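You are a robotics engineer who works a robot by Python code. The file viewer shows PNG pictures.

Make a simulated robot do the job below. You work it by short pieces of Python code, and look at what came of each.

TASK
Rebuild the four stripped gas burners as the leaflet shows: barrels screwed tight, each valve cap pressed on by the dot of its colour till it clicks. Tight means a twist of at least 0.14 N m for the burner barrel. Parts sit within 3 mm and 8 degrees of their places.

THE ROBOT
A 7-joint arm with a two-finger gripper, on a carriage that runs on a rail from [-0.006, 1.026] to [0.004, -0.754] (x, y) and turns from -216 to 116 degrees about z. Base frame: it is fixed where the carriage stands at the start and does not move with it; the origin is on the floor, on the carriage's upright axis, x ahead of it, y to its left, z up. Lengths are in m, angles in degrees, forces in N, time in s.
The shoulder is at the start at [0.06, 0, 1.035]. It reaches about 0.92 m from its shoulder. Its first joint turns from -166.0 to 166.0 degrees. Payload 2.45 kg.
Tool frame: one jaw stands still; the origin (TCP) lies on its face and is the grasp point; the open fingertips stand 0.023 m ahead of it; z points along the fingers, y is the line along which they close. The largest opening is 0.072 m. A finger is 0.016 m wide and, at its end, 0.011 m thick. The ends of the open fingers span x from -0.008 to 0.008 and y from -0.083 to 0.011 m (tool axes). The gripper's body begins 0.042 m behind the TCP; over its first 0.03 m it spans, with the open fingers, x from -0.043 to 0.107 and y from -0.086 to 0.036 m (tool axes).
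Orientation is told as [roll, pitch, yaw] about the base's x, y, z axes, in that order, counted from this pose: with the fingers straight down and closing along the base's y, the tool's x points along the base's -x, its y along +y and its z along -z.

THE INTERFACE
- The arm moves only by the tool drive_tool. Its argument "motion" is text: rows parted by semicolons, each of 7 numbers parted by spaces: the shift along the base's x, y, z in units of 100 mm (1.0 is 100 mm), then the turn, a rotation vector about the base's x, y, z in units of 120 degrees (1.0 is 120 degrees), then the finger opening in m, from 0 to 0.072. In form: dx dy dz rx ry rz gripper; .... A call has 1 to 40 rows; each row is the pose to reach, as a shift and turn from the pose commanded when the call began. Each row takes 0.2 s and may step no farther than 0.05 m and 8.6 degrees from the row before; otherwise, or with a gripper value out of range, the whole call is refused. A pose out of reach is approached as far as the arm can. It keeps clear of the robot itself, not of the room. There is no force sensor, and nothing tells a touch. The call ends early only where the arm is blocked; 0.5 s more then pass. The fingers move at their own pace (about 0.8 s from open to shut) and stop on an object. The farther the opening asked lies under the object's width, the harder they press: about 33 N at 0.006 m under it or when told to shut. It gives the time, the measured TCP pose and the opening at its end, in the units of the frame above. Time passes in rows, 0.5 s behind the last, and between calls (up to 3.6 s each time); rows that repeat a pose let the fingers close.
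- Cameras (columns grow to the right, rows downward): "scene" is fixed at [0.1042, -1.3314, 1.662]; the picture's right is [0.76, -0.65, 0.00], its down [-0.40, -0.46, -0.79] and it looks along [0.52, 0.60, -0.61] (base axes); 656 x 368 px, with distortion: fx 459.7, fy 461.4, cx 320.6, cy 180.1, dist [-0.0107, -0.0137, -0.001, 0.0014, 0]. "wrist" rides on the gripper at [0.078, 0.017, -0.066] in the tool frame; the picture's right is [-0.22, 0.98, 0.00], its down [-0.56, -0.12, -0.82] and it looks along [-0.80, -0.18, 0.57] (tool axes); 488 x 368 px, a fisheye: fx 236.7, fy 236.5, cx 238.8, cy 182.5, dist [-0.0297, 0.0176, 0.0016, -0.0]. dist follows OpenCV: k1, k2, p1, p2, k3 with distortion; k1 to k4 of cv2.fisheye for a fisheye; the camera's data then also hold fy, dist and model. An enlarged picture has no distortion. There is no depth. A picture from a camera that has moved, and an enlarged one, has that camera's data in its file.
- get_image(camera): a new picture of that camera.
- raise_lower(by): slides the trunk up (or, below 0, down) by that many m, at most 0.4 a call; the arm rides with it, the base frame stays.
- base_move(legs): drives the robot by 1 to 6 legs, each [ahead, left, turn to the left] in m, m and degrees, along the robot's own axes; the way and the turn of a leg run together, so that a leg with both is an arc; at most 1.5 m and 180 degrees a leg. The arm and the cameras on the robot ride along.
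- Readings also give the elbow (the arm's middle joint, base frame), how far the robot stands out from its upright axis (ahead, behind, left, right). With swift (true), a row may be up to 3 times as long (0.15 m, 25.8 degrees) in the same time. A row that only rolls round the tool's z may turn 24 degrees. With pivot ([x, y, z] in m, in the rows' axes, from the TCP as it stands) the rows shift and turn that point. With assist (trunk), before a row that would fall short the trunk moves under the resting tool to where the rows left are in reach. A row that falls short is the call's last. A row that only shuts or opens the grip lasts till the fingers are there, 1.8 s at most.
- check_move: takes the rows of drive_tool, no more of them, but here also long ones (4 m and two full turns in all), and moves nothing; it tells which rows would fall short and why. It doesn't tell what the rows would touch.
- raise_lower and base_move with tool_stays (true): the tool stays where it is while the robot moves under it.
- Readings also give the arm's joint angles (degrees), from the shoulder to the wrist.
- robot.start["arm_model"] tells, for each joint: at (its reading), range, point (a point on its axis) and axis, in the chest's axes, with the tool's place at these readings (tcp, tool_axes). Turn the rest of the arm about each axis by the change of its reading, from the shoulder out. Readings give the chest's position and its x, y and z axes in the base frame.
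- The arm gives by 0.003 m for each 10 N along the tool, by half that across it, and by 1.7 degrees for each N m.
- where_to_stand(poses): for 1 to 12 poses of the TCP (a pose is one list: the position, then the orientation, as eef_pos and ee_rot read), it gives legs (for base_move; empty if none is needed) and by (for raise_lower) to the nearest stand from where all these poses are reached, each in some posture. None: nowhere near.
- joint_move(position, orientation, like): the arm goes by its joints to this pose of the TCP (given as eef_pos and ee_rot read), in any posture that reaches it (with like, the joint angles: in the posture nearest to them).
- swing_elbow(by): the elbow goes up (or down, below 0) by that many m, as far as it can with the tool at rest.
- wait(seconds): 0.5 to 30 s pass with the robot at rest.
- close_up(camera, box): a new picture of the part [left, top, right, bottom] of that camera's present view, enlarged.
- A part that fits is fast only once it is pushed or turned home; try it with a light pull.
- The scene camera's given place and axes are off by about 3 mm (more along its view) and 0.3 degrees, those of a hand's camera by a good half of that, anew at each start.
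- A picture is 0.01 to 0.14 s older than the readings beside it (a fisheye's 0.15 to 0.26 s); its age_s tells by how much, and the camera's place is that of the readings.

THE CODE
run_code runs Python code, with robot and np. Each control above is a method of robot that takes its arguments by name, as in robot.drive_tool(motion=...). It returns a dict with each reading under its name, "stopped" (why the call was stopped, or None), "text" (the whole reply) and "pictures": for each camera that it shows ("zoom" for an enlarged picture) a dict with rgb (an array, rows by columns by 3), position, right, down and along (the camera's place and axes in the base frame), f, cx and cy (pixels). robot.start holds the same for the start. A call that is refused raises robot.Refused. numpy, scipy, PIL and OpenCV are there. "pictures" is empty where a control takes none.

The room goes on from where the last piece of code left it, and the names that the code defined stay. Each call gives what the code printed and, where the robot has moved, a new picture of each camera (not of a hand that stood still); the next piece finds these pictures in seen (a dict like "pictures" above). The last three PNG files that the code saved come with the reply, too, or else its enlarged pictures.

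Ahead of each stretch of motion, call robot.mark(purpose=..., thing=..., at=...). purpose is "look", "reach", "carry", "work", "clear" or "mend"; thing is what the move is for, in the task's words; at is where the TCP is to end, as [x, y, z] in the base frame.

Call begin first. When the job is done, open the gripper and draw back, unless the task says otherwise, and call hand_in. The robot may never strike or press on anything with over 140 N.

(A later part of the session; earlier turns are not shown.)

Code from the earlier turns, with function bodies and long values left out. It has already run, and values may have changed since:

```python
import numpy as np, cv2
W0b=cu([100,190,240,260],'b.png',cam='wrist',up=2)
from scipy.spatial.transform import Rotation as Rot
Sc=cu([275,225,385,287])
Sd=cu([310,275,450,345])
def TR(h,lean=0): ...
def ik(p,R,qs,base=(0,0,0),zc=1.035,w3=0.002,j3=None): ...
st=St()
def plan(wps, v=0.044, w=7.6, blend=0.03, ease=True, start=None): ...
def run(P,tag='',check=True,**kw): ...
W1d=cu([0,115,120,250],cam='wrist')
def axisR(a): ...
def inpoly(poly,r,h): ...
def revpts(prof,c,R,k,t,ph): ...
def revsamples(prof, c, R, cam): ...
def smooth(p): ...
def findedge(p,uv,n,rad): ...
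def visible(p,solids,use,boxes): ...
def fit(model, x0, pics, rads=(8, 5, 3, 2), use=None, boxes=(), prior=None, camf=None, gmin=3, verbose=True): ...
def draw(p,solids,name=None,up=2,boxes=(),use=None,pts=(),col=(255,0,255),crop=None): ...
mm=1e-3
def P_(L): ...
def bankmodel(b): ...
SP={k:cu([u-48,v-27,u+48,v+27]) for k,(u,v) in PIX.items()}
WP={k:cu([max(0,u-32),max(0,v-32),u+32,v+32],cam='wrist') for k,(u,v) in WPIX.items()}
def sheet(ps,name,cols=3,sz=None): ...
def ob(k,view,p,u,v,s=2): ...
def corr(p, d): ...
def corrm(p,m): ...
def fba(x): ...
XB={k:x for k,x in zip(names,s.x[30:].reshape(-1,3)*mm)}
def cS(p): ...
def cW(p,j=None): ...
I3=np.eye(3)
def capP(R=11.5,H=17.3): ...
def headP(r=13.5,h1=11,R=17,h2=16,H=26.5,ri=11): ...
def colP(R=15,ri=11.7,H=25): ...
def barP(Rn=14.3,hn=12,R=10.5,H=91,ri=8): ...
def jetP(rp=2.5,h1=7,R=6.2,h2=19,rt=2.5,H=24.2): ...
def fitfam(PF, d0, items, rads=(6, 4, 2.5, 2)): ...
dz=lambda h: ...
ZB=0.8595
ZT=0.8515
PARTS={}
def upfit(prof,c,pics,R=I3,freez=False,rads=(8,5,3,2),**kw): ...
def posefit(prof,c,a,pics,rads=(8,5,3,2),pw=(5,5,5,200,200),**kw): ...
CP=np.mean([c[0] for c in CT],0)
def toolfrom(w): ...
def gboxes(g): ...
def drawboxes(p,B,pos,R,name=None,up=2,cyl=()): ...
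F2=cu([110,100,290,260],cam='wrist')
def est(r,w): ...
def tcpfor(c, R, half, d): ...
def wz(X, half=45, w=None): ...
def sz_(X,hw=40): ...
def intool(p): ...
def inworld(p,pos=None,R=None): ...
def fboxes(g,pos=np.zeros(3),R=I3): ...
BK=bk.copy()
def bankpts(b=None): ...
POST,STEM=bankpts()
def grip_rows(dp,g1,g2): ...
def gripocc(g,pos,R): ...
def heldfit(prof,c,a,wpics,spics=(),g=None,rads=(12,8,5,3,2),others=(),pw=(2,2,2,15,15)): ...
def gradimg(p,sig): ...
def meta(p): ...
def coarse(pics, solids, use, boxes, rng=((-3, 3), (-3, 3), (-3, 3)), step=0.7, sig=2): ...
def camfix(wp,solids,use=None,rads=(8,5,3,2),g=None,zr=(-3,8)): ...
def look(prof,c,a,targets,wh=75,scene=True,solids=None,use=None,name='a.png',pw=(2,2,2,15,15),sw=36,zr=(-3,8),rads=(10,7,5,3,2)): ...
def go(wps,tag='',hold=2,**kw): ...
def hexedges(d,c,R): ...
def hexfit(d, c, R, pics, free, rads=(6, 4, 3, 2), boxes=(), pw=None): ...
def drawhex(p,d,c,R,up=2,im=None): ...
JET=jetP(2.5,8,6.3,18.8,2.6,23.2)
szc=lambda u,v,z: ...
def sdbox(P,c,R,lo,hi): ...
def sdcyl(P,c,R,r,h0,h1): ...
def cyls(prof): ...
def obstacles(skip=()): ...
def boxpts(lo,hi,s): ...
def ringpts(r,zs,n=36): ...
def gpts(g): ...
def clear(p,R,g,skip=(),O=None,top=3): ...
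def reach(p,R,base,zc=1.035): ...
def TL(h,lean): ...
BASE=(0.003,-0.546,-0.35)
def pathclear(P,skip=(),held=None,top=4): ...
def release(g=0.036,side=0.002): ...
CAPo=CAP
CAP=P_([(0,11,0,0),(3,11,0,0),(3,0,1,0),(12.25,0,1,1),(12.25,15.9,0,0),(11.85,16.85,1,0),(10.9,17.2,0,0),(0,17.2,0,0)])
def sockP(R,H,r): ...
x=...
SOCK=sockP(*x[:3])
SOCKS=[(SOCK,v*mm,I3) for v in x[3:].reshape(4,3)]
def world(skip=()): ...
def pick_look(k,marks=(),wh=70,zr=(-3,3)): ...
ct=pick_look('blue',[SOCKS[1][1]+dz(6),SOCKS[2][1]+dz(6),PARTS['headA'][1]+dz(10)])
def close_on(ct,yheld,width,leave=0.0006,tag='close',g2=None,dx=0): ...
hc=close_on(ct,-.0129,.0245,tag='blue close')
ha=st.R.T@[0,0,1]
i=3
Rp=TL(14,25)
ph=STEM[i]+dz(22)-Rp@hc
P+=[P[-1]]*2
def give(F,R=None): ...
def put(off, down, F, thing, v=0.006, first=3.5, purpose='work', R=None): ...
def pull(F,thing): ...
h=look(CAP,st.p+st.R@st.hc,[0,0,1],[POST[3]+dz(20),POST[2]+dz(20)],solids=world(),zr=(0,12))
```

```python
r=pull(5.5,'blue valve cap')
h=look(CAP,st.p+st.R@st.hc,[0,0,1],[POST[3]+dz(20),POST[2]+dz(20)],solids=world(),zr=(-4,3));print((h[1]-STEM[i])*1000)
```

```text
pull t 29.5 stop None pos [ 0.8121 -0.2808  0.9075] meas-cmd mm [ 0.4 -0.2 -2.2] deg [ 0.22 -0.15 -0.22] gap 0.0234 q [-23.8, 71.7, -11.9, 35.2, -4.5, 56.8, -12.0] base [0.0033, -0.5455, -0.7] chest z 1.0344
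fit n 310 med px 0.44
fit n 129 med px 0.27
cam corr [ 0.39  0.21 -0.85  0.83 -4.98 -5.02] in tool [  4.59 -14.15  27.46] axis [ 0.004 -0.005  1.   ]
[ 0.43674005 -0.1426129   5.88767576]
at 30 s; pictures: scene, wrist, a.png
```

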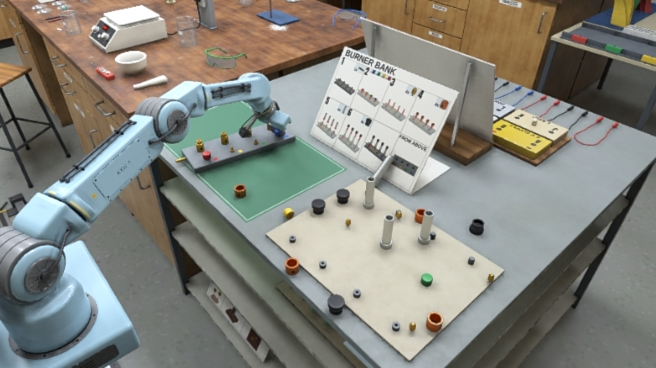

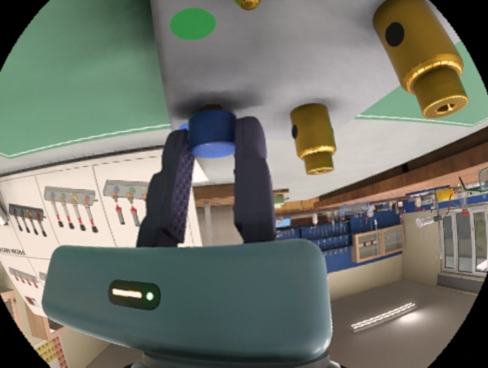

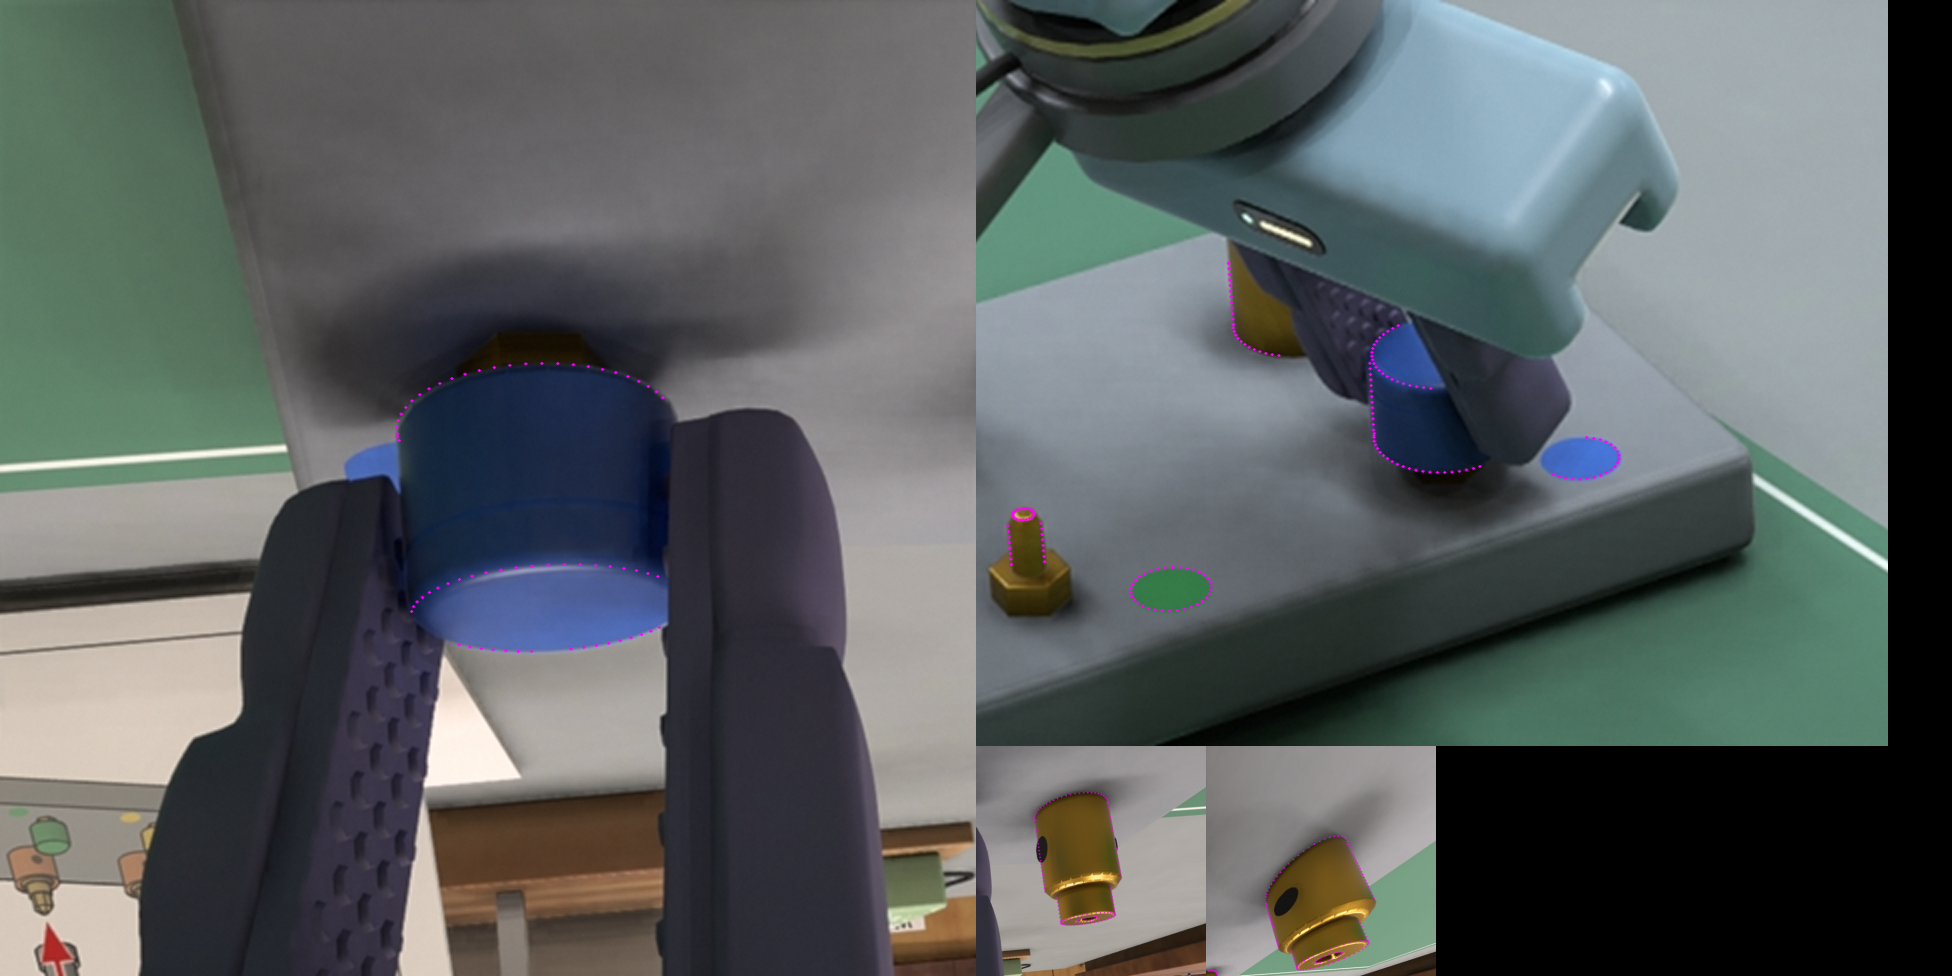

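```python
def letgo(thing,g=0.036,at=None):
    p=st.seat if at is None else at
    robot.mark(purpose='clear',thing=thing,at=p.tolist());run([(p,st.R,st.g),(p,st.R,g)] if np.linalg.norm(p-st.p)>2e-4 else [(st.p,st.R,g)],'let go')
def off_(up=60,side=2,back=(0,0,0)):
    return [(st.p+st.R[:,1]*side*mm+dz(5),None,None,0.015),(st.p+st.R[:,1]*side*mm+dz(up)+np.array(back),None,None)]
def travel(wps,tag,skip=(),held=None,hold=2,minclr=1.5,**kw):
    P=plan(wps,**kw);P+=[P[-1]]*hold;c=pathclear(P,skip,held,top=5);print(len(P),'rows; clear',c)
    if c[0][0]<minclr: raise Exception('too close')
    return run(P,tag)
PARTS['blue']=(CAP,STEM[3]+dz(6),I3)
letgo('blue valve cap')
k='green';Rg=TL(-22,24);pg=tcpfor(PARTS[k][1]+dz(11.5),Rg,.0129+.0035,.017);print(reach(pg,Rg,BASE),reach(pg+dz(50),Rg,BASE))
robot.mark(purpose='reach',thing='green valve cap',at=pg.tolist())
r=travel(off_(50,back=(-.01,-.005,0))+[([0.70,-0.62,1.0],TL(0,24),None),([0.68,-0.85,1.0],TL(-15,24),None),(pg+dz(55),Rg,None),(pg,None,None,0.022)],'green pre',skip=['blue','green'],blend=0.06)
ct=pick_look('green',[SOCKS[2][1]+dz(6),PARTS['colC'][1]+dz(10),PARTS['barC'][1]+dz(20)])
```

```text
let go t 30.2 stop None pos [ 0.8121 -0.2804  0.9076] meas-cmd mm [ 0.1  0.1 -0.6] deg [ 0.04  0.22 -0.16] gap 0.0356 q [-23.8, 72.3, -12.1, 33.8, -5.0, 58.3, -12.3] base [0.0033, -0.5455, -0.7] chest z 1.0344
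0.7064 0.7094
24 rows; clear [(2.8, 'F:board', 21), (9.0, 'F:stem4', 0), (10.2, 'F:bank', 0), (10.8, 'F:table', 21), (15.5, 'F:post4', 0)]
green pre t 35.1 stop None pos [ 0.7275 -0.9518  0.885 ] meas-cmd mm [-0.2  0.8 -1.5] deg [-0.05  0.13  0.06] gap 0.0356 q [28.6, 68.9, -9.6, 44.8, 4.5, 51.1, -32.5] base [0.0033, -0.5455, -0.8] chest z 1.0339
fit n 443 med px 0.4
cam corr [ 0.46  0.4   2.01 -1.48 -2.75 -2.96] base in tool [  5.95 -16.61  29.51]
at 35 s; pictures: scene, wrist, a.png
```

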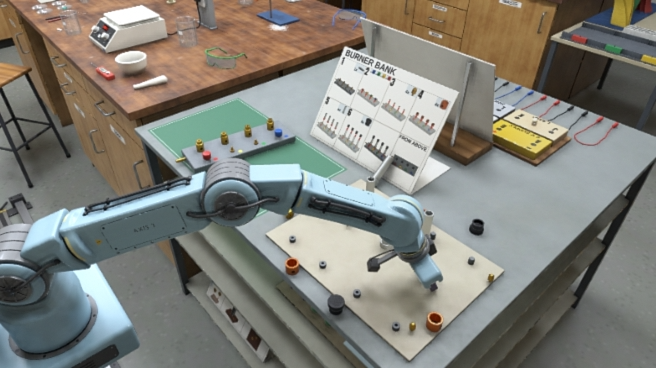

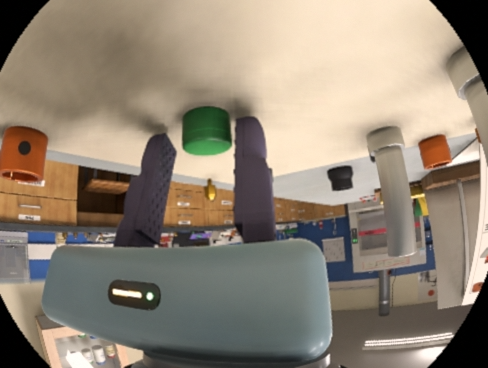

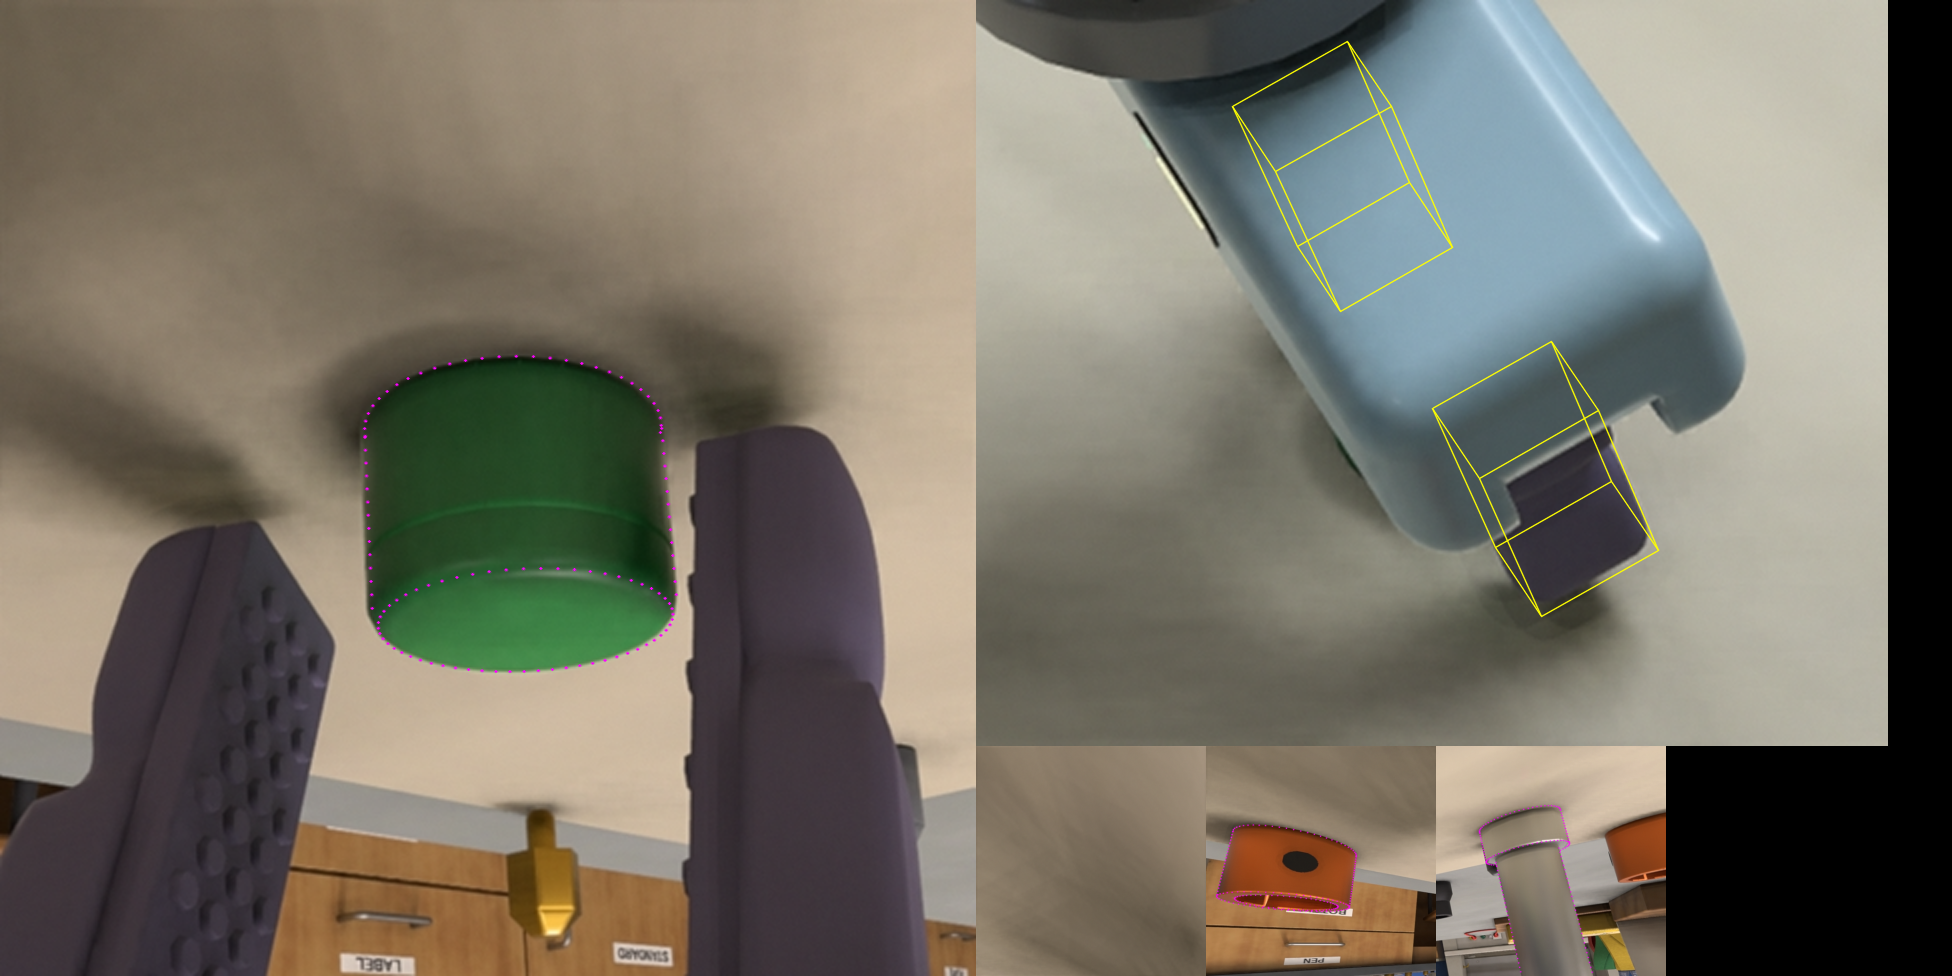

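```python
HD1=corr(inworld(wz(PARTS['headD'][1],30)),st.d);CD1=corr(inworld(wz(PARTS['colD'][1]+dz(12),30)),st.d);CC1=st.W[2]
def close_on(ct,yheld,width,leave=0.0006,tag='close',g2=None,dw=(0,0,0)):
    dw=np.array(dw,float);dp=st.R[:,1]*(ct[1]-yheld+leave)+dw;c=ct-st.R.T@dw
    P=[(st.p+dp,st.R,width+.004),(st.p+dp,st.R,max(0,width-.0075) if g2 is None else g2)]
    run(P,tag);return np.array([c[0],yheld,c[2]])
hc=close_on(ct,-.0129,.0245,tag='green close',dw=-dz(1.2));ha=st.R.T@[0,0,1]
i=2;Rp=TL(8,24);ph=STEM[i]+dz(22)-Rp@hc;print(reach(ph,Rp,BASE))
del PARTS['green']
robot.mark(purpose='carry',thing='green valve cap',at=(ph-dz(16)).tolist())
travel([(st.p+dz(55),None,None),([0.675,-0.87,1.005],TL(-15,24),None),([0.68,-0.6,1.0],TL(-3,24),None),(ph+dz(35),Rp,None),(ph,None,None,0.02)],'green hover',held=(CAP,hc,axisR(ha),.0232),blend=0.05)
h=look(CAP,st.p+st.R@hc,st.R@ha,[POST[2]+dz(20),POST[1]+dz(20),STEM[1]+dz(8)],solids=world(),zr=(-3,3));print((h[1]-STEM[i])*1000)
```

```text
green close t 36.0 stop None pos [ 0.7262 -0.9555  0.8861] meas-cmd mm [-0.3  0.   0.8] deg [-0.13  0.16  0.02] gap 0.0232 q [28.9, 69.2, -9.5, 44.5, 4.5, 51.1, -32.8] base [0.0033, -0.5456, -0.8] chest z 1.0339
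0.658
23 rows; clear [(4.6, 'H:board', 0), (8.6, 'F:board', 0), (10.8, 'H:stem3', 20), (12.6, 'H:table', 0), (14.2, 'F:stem3', 20)]
green hover t 40.7 stop None pos [ 0.7365 -0.2686  0.9265] meas-cmd mm [1.8 0.4 0.2] deg [0.08 0.11 0.04] gap 0.0232 q [-31.6, 57.5, -15.1, 64.1, -1.1, 42.4, -0.2] base [0.0033, -0.5455, -0.8] chest z 1.0343
fit n 635 med px 0.39
fit n 143 med px 0.34
cam corr [ 1.28 -0.03  1.35  2.53 -2.52  0.48] in tool [  5.41 -12.95  26.93] axis [ 0.01  -0.007  1.   ]
[ 0.73789889 -0.15748767 24.73121697]
at 41 s; pictures: scene, wrist, a.png
```

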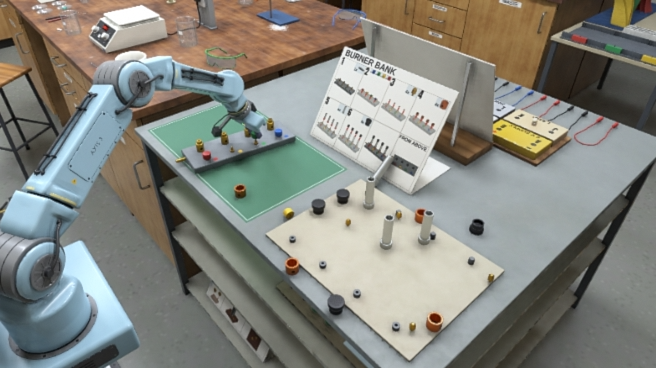

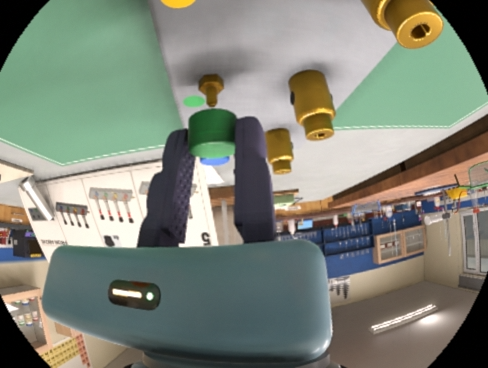

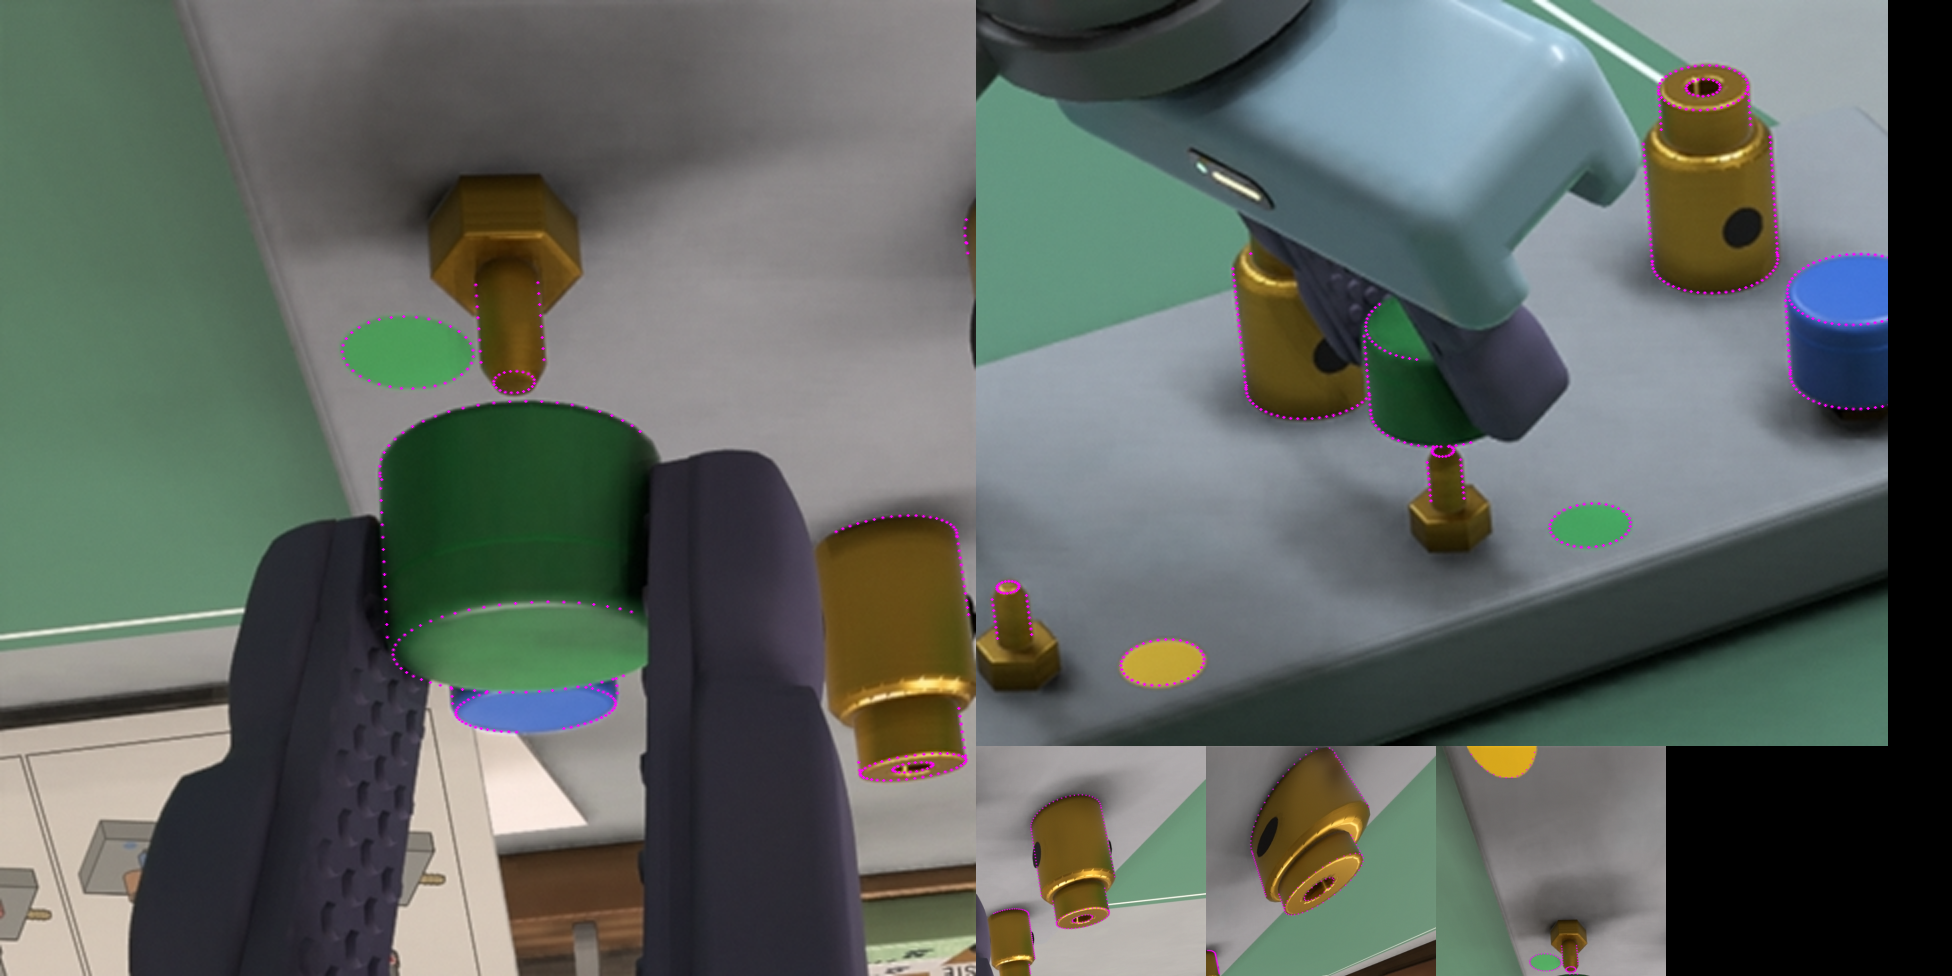

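```python
r=put([0.7,-0.15],24.7-6,22,'green valve cap')
h=look(CAP,st.p+st.R@st.hc,[0,0,1],[POST[2]+dz(20),POST[1]+dz(20)],solids=world(),zr=(0,12),name='b.png');print((h[1]-STEM[i])*1000)
if (h[1]-STEM[i])[2]<.0066:
    r=pull(5.5,'green valve cap')
    h=look(CAP,st.p+st.R@st.hc,[0,0,1],[POST[2]+dz(20),POST[1]+dz(20)],solids=world(),zr=(-4,3),name='b.png');print((h[1]-STEM[i])*1000)
```

```text
put t 42.6 stop None pos [ 0.7343 -0.2683  0.9066] meas-cmd mm [-1.   0.4  5.1] deg [-0.14 -0.32  0.32] gap 0.0232 q [-31.8, 58.8, -15.0, 65.1, -0.4, 39.4, 0.8] base [0.0033, -0.5455, -0.8] chest z 1.035
fit n 578 med px 0.42
fit n 135 med px 0.35
cam corr [-0.1  -0.2   6.49 -1.31 -9.38  1.87] in tool [  4.74 -13.1   26.39] axis [-0.    -0.012  1.   ]
[ 0.28861404 -0.10182646  5.87271676]
pull t 43.7 stop None pos [ 0.7344 -0.2683  0.9066] meas-cmd mm [ 0.7  0.6 -2.5] deg [ 0.01 -0.1   0.3 ] gap 0.0232 q [-31.7, 58.6, -14.9, 65.3, -0.4, 39.4, 0.7] base [0.0033, -0.5455, -0.8] chest z 1.0355
fit n 552 med px 0.42
fit n 136 med px 0.3
cam corr [ 1.51 -0.1  -0.81 -0.2  -7.3   2.38] in tool [  4.88 -13.    26.61] axis [ 0.    -0.014  1.   ]
[ 0.3260366  -0.12106679  5.89064907]
at 44 s; pictures: scene, wrist, b.png
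```

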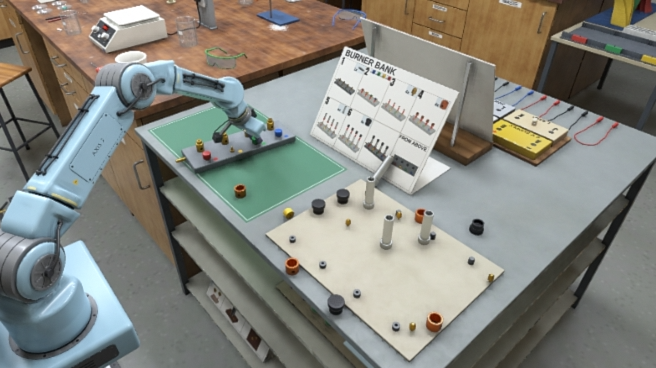

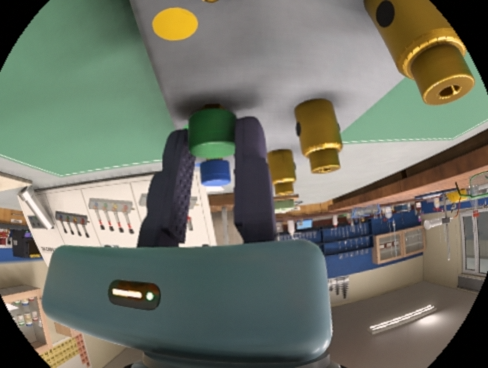

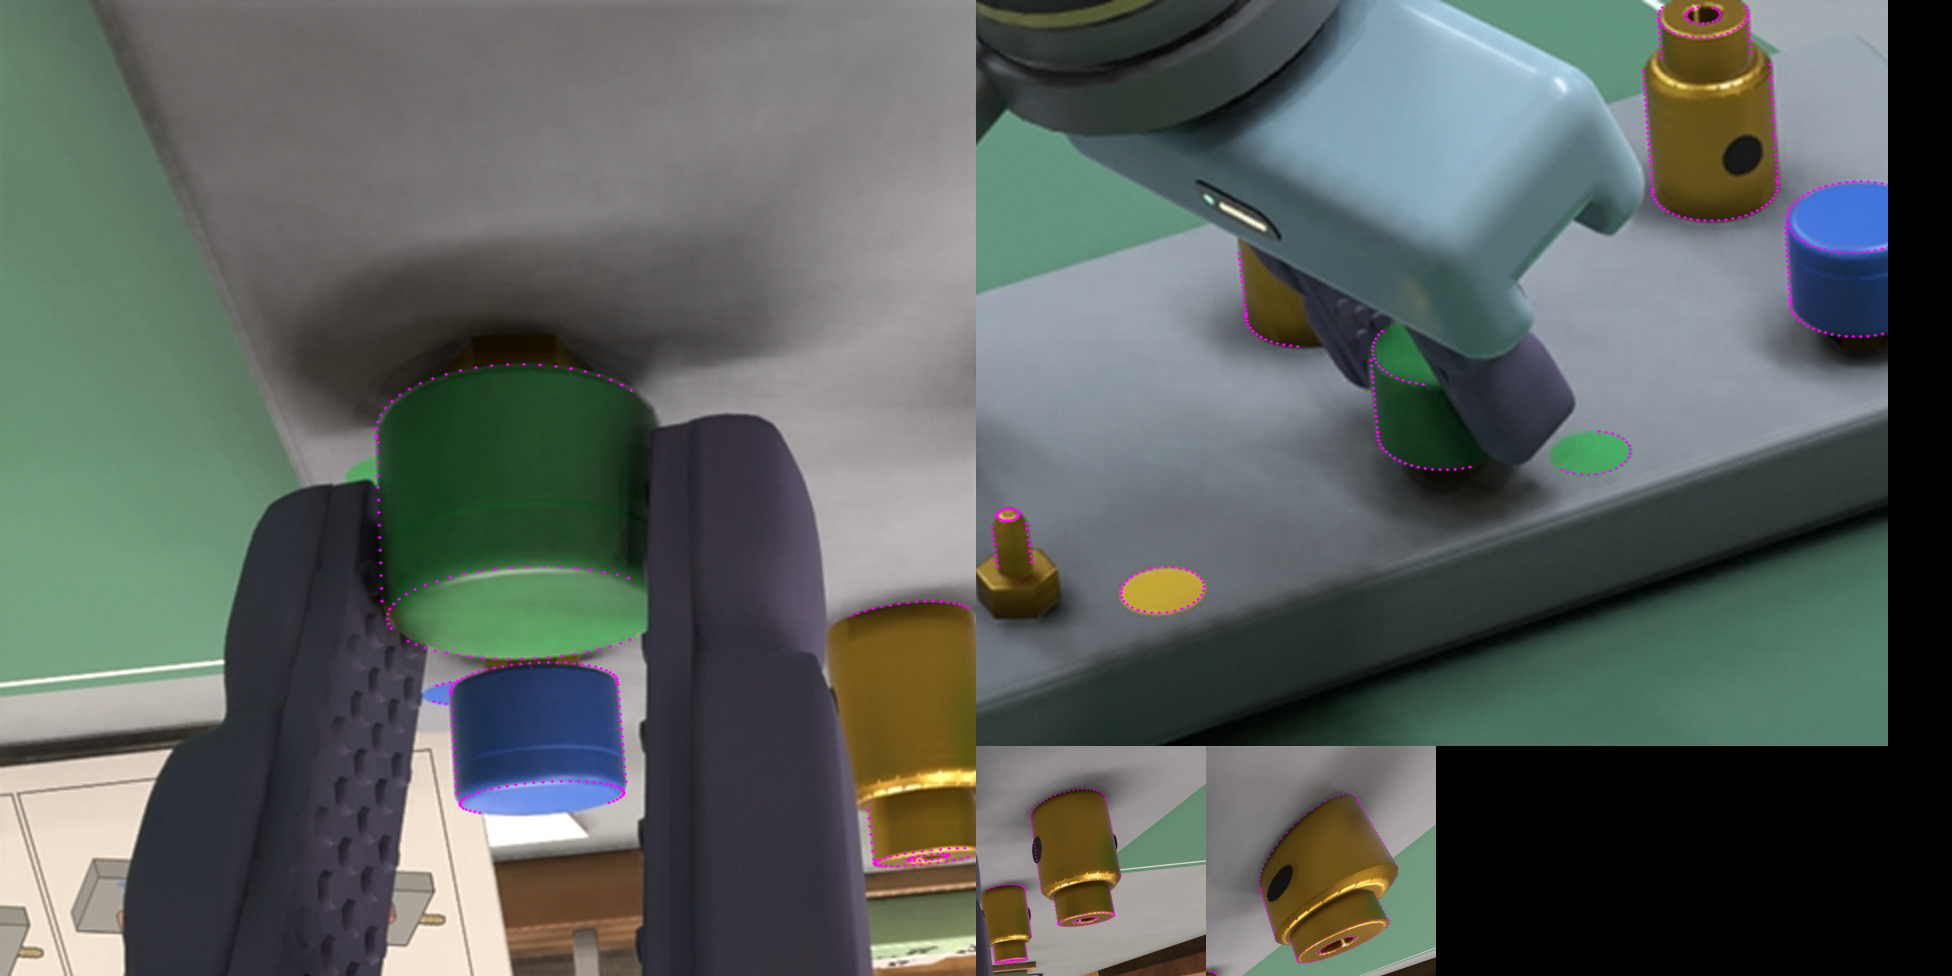

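```python
PARTS['green']=(CAP,STEM[2]+dz(6),I3)
# refit the yellow cap, level on the table
c0=PARTS['yellow'][1].copy();c0[2]=ZT+.01225
mod=lambda x:[(CAP,c0+x[:3]*mm,axisR([np.cos(np.radians(x[3])),np.sin(np.radians(x[3])),0]))]
Sy=sz_(c0,30)
x=fit(mod,[0,0,0,81.6],[cS(SP['yellow']),Sy,cW(WP['yellow'],3),cW(W0b,1),cW(W1d,2)],(5,3,2,2),prior=lambda x:(x-[0,0,0,81.6])/np.array([3,3,.3,10]));print(x)
PARTS['yellow']=mod(x)[0];ya=x[3]
sheet([draw(p,[PARTS['yellow']],up=1) for p in (Sy,cW(WP['yellow'],3),cW(W1d,2))],'a.png')
pr,c,Ry_=PARTS['yellow'];gc=c+Ry_[:,2]*.0105+dz(1.2)
q=np.array(st.last['joint angles'])
for al in (48,52,56,60):
    Rg=TR(ya-180,al);pg=tcpfor(gc,Rg,.0129+.0035,.017);print('pick',al,reach(pg,Rg,BASE),clear(pg,Rg,.036,['yellow'],top=4),ik(pg,Rg,q,BASE,w3=.05)[0].round())
    for hq in (15,30,50,82):
        Rp=TL(hq,90-al);p2=tcpfor(STEM[1]+dz(16.5),Rp,.0129,.017);print('   place',hq,clear(p2,Rp,.036,['yellow','stem2'],top=3),ik(p2,Rp,q,BASE,w3=.05)[0].round())
```

```text
fit n 581 med px 0.5
[ 0.36127455  0.24927864 -0.25499401 79.43638299]
pick 48 0.5898 [(3.2, 'F:table'), (7.1, 'F:board'), (27.0, 'F:headA'), (29.4, 'B:table')] [-19.  57. -15.  86. -57.  73. -66.]
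   place 15 [(6.3, 'B:bank'), (6.7, 'F:bank'), (17.8, 'F:post2')] [-39.  47. -15.  99.   8.  -8.  13.]
   place 30 [(6.7, 'F:bank'), (15.6, 'B:bank'), (19.8, 'F:post2')] [-35.  47. -15. 101. -47. -17.  58.]
   place 50 [(6.7, 'F:bank'), (25.3, 'B:table'), (26.4, 'B:red')] [-30.  48. -15.  99. -70. -33.  70.]
   place 82 [(6.7, 'F:bank'), (24.1, 'B:colA'), (25.3, 'B:table')] [ -24.   53.  -15.   86.   58.   61. -137.]
pick 52 0.5937 [(3.2, 'F:table'), (7.4, 'F:board'), (23.6, 'B:table'), (26.9, 'F:headA')] [-20.  59. -15.  85. -61.  77. -66.]
   place 15 [(6.8, 'F:bank'), (13.3, 'B:bank'), (17.8, 'F:post2')] [-39.  47. -15.  97. -66.  -1.  84.]
   place 30 [(6.8, 'F:bank'), (19.8, 'F:post2'), (21.7, 'B:bank')] [-35.  47. -15.  98. -72. -14.  82.]
   place 50 [(6.8, 'F:bank'), (26.5, 'F:post2'), (29.5, 'B:red')] [ -31.   48.  -15.   96.   82.   31. -115.]
   place 82 [(6.8, 'F:bank'), (28.9, 'F:green'), (30.4, 'B:colA')] [ -25.   52.  -15.   85.   53.   58. -131.]
pick 56 0.5977 [(3.2, 'F:table'), (7.5, 'F:board'), (17.8, 'B:table'), (26.8, 'F:headA')] [-21.  60. -15.  84. -65.  81. -65.]
   place 15 [(7.1, 'F:bank'), (17.8, 'F:post2'), (21.0, 'B:bank')] [-38.  48. -15.  94.  19.   7.  -6.]
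   place 30 [(7.1, 'F:bank'), (19.8, 'F:post2'), (28.0, 'B:bank')] [-35.  47. -15.  96.  70.  14. -75.]
   place 50 [(7.1, 'F:bank'), (26.5, 'F:post2'), (31.7, 'F:table')] [ -31.   48.  -15.   94.   69.   30. -101.]
   place 82 [(7.1, 'F:bank'), (28.8, 'F:green'), (31.7, 'F:table')] [ -26.   52.  -15.   84.   48.   57. -125.]
pick 60 0.6018 [(3.3, 'F:table'), (7.7, 'F:board'), (12.0, 'B:table'), (26.8, 'F:headA')] [-21.  62. -15.  82. -68.  85. -65.]
   place 15 [(7.3, 'F:bank'), (17.8, 'F:post2'), (26.4, 'B:red')] [-38.  48. -15.  91.  13.  15.  -4.]
   place 30 [(7.3, 'F:bank'), (19.9, 'F:post2'), (31.9, 'F:table')] [-35.  48. -15.  93.  46.  18. -54.]
   place 50 [(7.3, 'F:bank'), (26.6, 'F:post2'), (31.8, 'F:green')] [-31.  48. -15.  91.  55.  31. -89.]
   place 82 [(7.3, 'F:bank'), (28.8, 'F:green'), (31.9, 'F:table')] [ -26.   52.  -15.   82.   42.   56. -119.]
at 44 s; pictures: a.png
```

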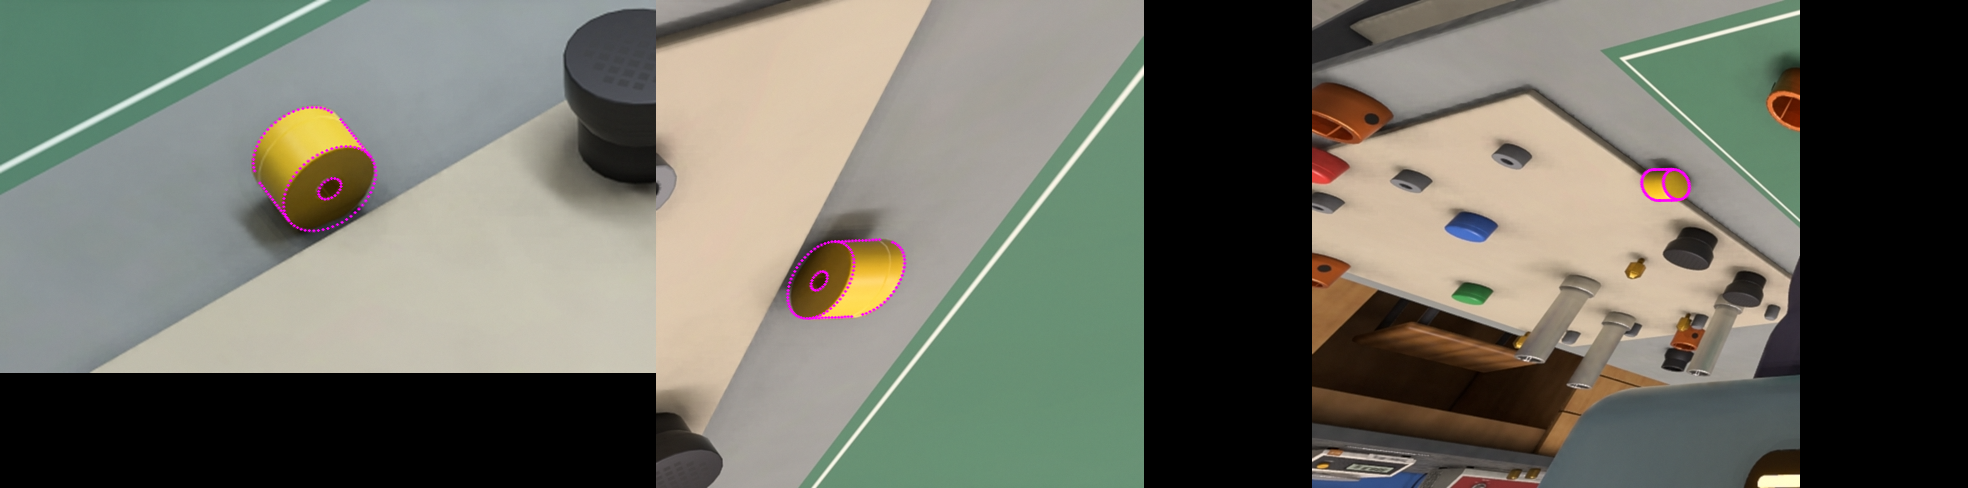

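```python
letgo('green valve cap')
al=57;Rg=TR(ya-180,al);pg=tcpfor(gc,Rg,.0129+.004,.017)
robot.mark(purpose='reach',thing='yellow valve cap',at=pg.tolist())
r=travel(off_(55)+[(pg+dz(50)+[0,.015,0],Rg,0.038),(pg,None,None,0.02)],'yellow pre',skip=['yellow','green'],blend=0.04)
ct=pick_look('yellow',[SOCKS[0][1]+dz(6),PARTS['headA'][1]+dz(10),PARTS['colB'][1]+dz(10)])
```

```text
let go t 44.4 stop None pos [ 0.735  -0.2687  0.9061] meas-cmd mm [ 1.   0.1 -1.5] deg [-0.06 -0.21 -0.24] gap 0.0364 q [-32.0, 58.6, -15.2, 65.6, -0.3, 39.1, 1.3] base [0.0033, -0.5455, -0.7] chest z 1.0356
21 rows; clear [(3.2, 'F:table', 18), (7.3, 'F:board', 18), (8.3, 'F:stem3', 0), (9.7, 'F:bank', 0), (16.2, 'F:post3', 0)]
yellow pre t 48.7 stop None pos [ 0.6187 -0.5759  0.874 ] meas-cmd mm [ 1.1 -1.   0. ] deg [ 0.08 -0.13  0.03] gap 0.0371 q [-26.8, 62.3, -24.9, 83.2, -55.3, 76.7, -69.1] base [0.0033, -0.5455, -0.8] chest z 1.035
fit n 358 med px 0.38
cam corr [-0.85 -2.38  0.64 -0.67 -7.05 -4.79] base in tool [  2.59 -16.67  24.76]
at 49 s; pictures: scene, wrist, a.png
```

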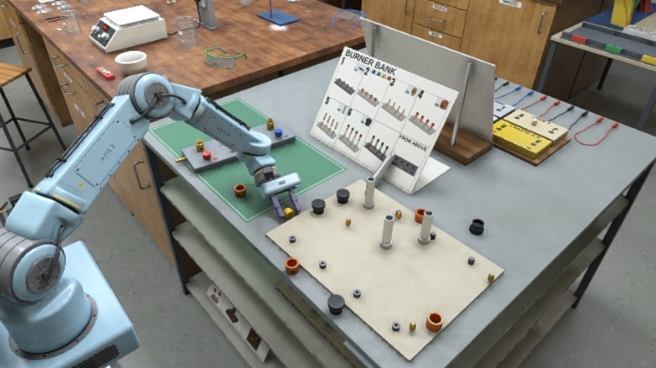

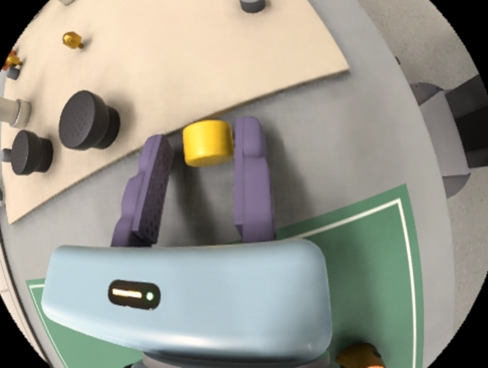

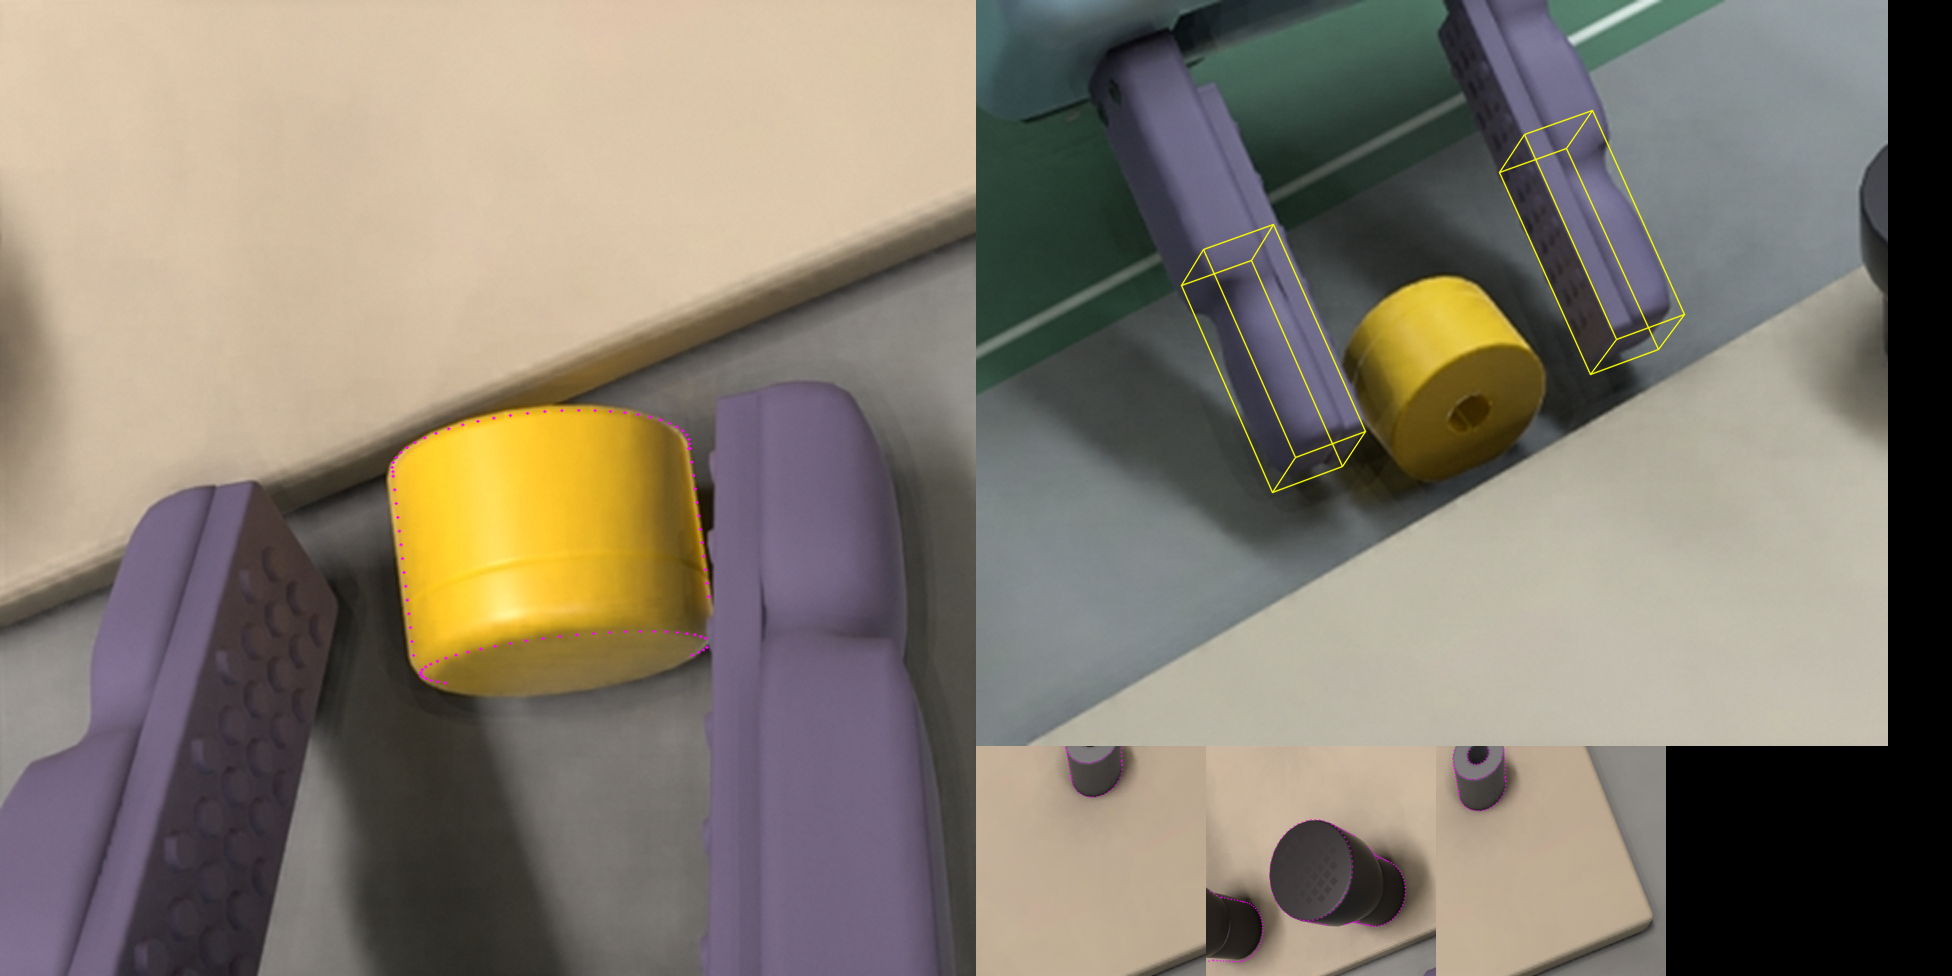

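```python
def toolfit(prof,c,a,W,g=None,pw=(3,3,3,40,40),rads=(10,7,5,3,2,2),name='a.png'):
    B=fboxes(st.last['finger_gap'] if g is None else g);T=intool(W)
    h=posefit(prof,np.array(c),a,[T],rads=rads,pw=pw,boxes=B)
    if name: draw(T,[h],name,boxes=B)
    print('tool frame',(h[1]*1000).round(2),h[2][:,2].round(3));return h
ht=toolfit(CAP,ct,st.R.T@PARTS['yellow'][2][:,2],st.W[0]);print('expected axis',st.R.T@PARTS['yellow'][2][:,2])
print('grasp centre in tool',(ht[1]+ht[2][:,2]*.0086)*1000, 'planned',st.R.T@(PARTS['yellow'][1]-st.p)*1000)
```

```text
fit n 89 med px 0.44
tool frame [  3.44 -16.51  23.42] [-0.513  0.022 -0.858]
expected axis [-0.54463904  0.         -0.83867057]
grasp centre in tool [ -0.97142551 -16.32326757  16.04765754] planned [  4.71230519 -16.9         26.45960781]
at 49 s; pictures: a.png
```

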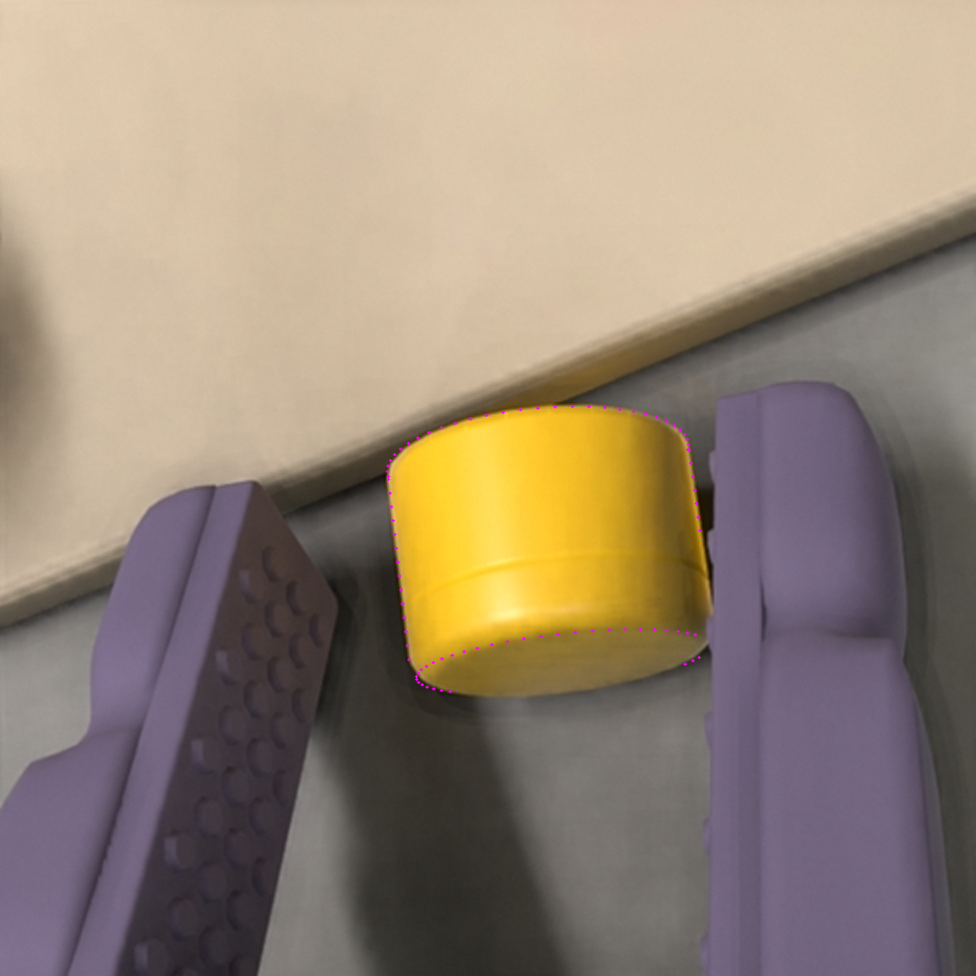

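```python
hc=close_on(ht[1],-.0129,.0245,tag='yellow close');ha=np.array([-.53,0,-.848]);ha/=np.linalg.norm(ha)
i=1;ln=np.degrees(np.arctan2(-ha[0],-ha[2]));Rp=TL(52,ln);print(ln,Rp@ha);ph=STEM[i]+dz(23)-Rp@hc
del PARTS['yellow']
robot.mark(purpose='carry',thing='yellow valve cap',at=(ph-dz(17)).tolist())
travel([(st.p+dz(55),None,None),(ph+dz(40),Rp,None),(ph,None,None,0.02)],'yellow hover',held=(CAP,hc,axisR(ha),.0232),blend=0.04)
h=look(CAP,st.p+st.R@hc,st.R@ha,[POST[1]+dz(20),POST[2]+dz(20),STEM[2]+dz(8)],solids=world(),zr=(-3,3),pw=(2,2,2,40,40));print((h[1]-STEM[i])*1000)
ht=toolfit(CAP,st.hc,ha,st.W[0],name=None)
```

```text
yellow close t 49.6 stop None pos [ 0.6211 -0.5766  0.8728] meas-cmd mm [ 0.5 -1.2 -1.2] deg [ 0.08 -0.13  0.03] gap 0.0236 q [-26.5, 62.5, -24.9, 82.6, -55.3, 77.0, -69.5] base [0.0033, -0.5455, -0.8] chest z 1.035
32.005383208083494 [0. 0. 1.]
19 rows; clear [(6.9, 'H:table', 0), (9.8, 'F:table', 0), (11.3, 'H:stem2', 16), (11.4, 'F:stem2', 16), (11.9, 'H:board', 0)]
yellow hover t 53.5 stop None pos [ 0.6494 -0.2709  0.9222] meas-cmd mm [ 1.7 -1.8  1.4] deg [-0.08  0.06  0.2 ] gap 0.0236 q [-9.8, 47.3, 18.2, 91.7, 8.8, 18.0, -49.9] base [0.0033, -0.5455, -0.8] chest z 1.0351
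fit n 821 med px 0.4
fit n 112 med px 0.44
cam corr [ 0.56 -1.49  1.9   2.25 -4.21  0.68] in tool [  2.46 -12.92  23.56] axis [-0.045 -0.045  0.998]
[ 1.12604437 -0.78861975 25.30648173]
fit n 62 med px 0.29
tool frame [  1.2  -14.47  26.1 ] [-0.487  0.056 -0.871]
at 54 s; pictures: scene, wrist, a.png
```

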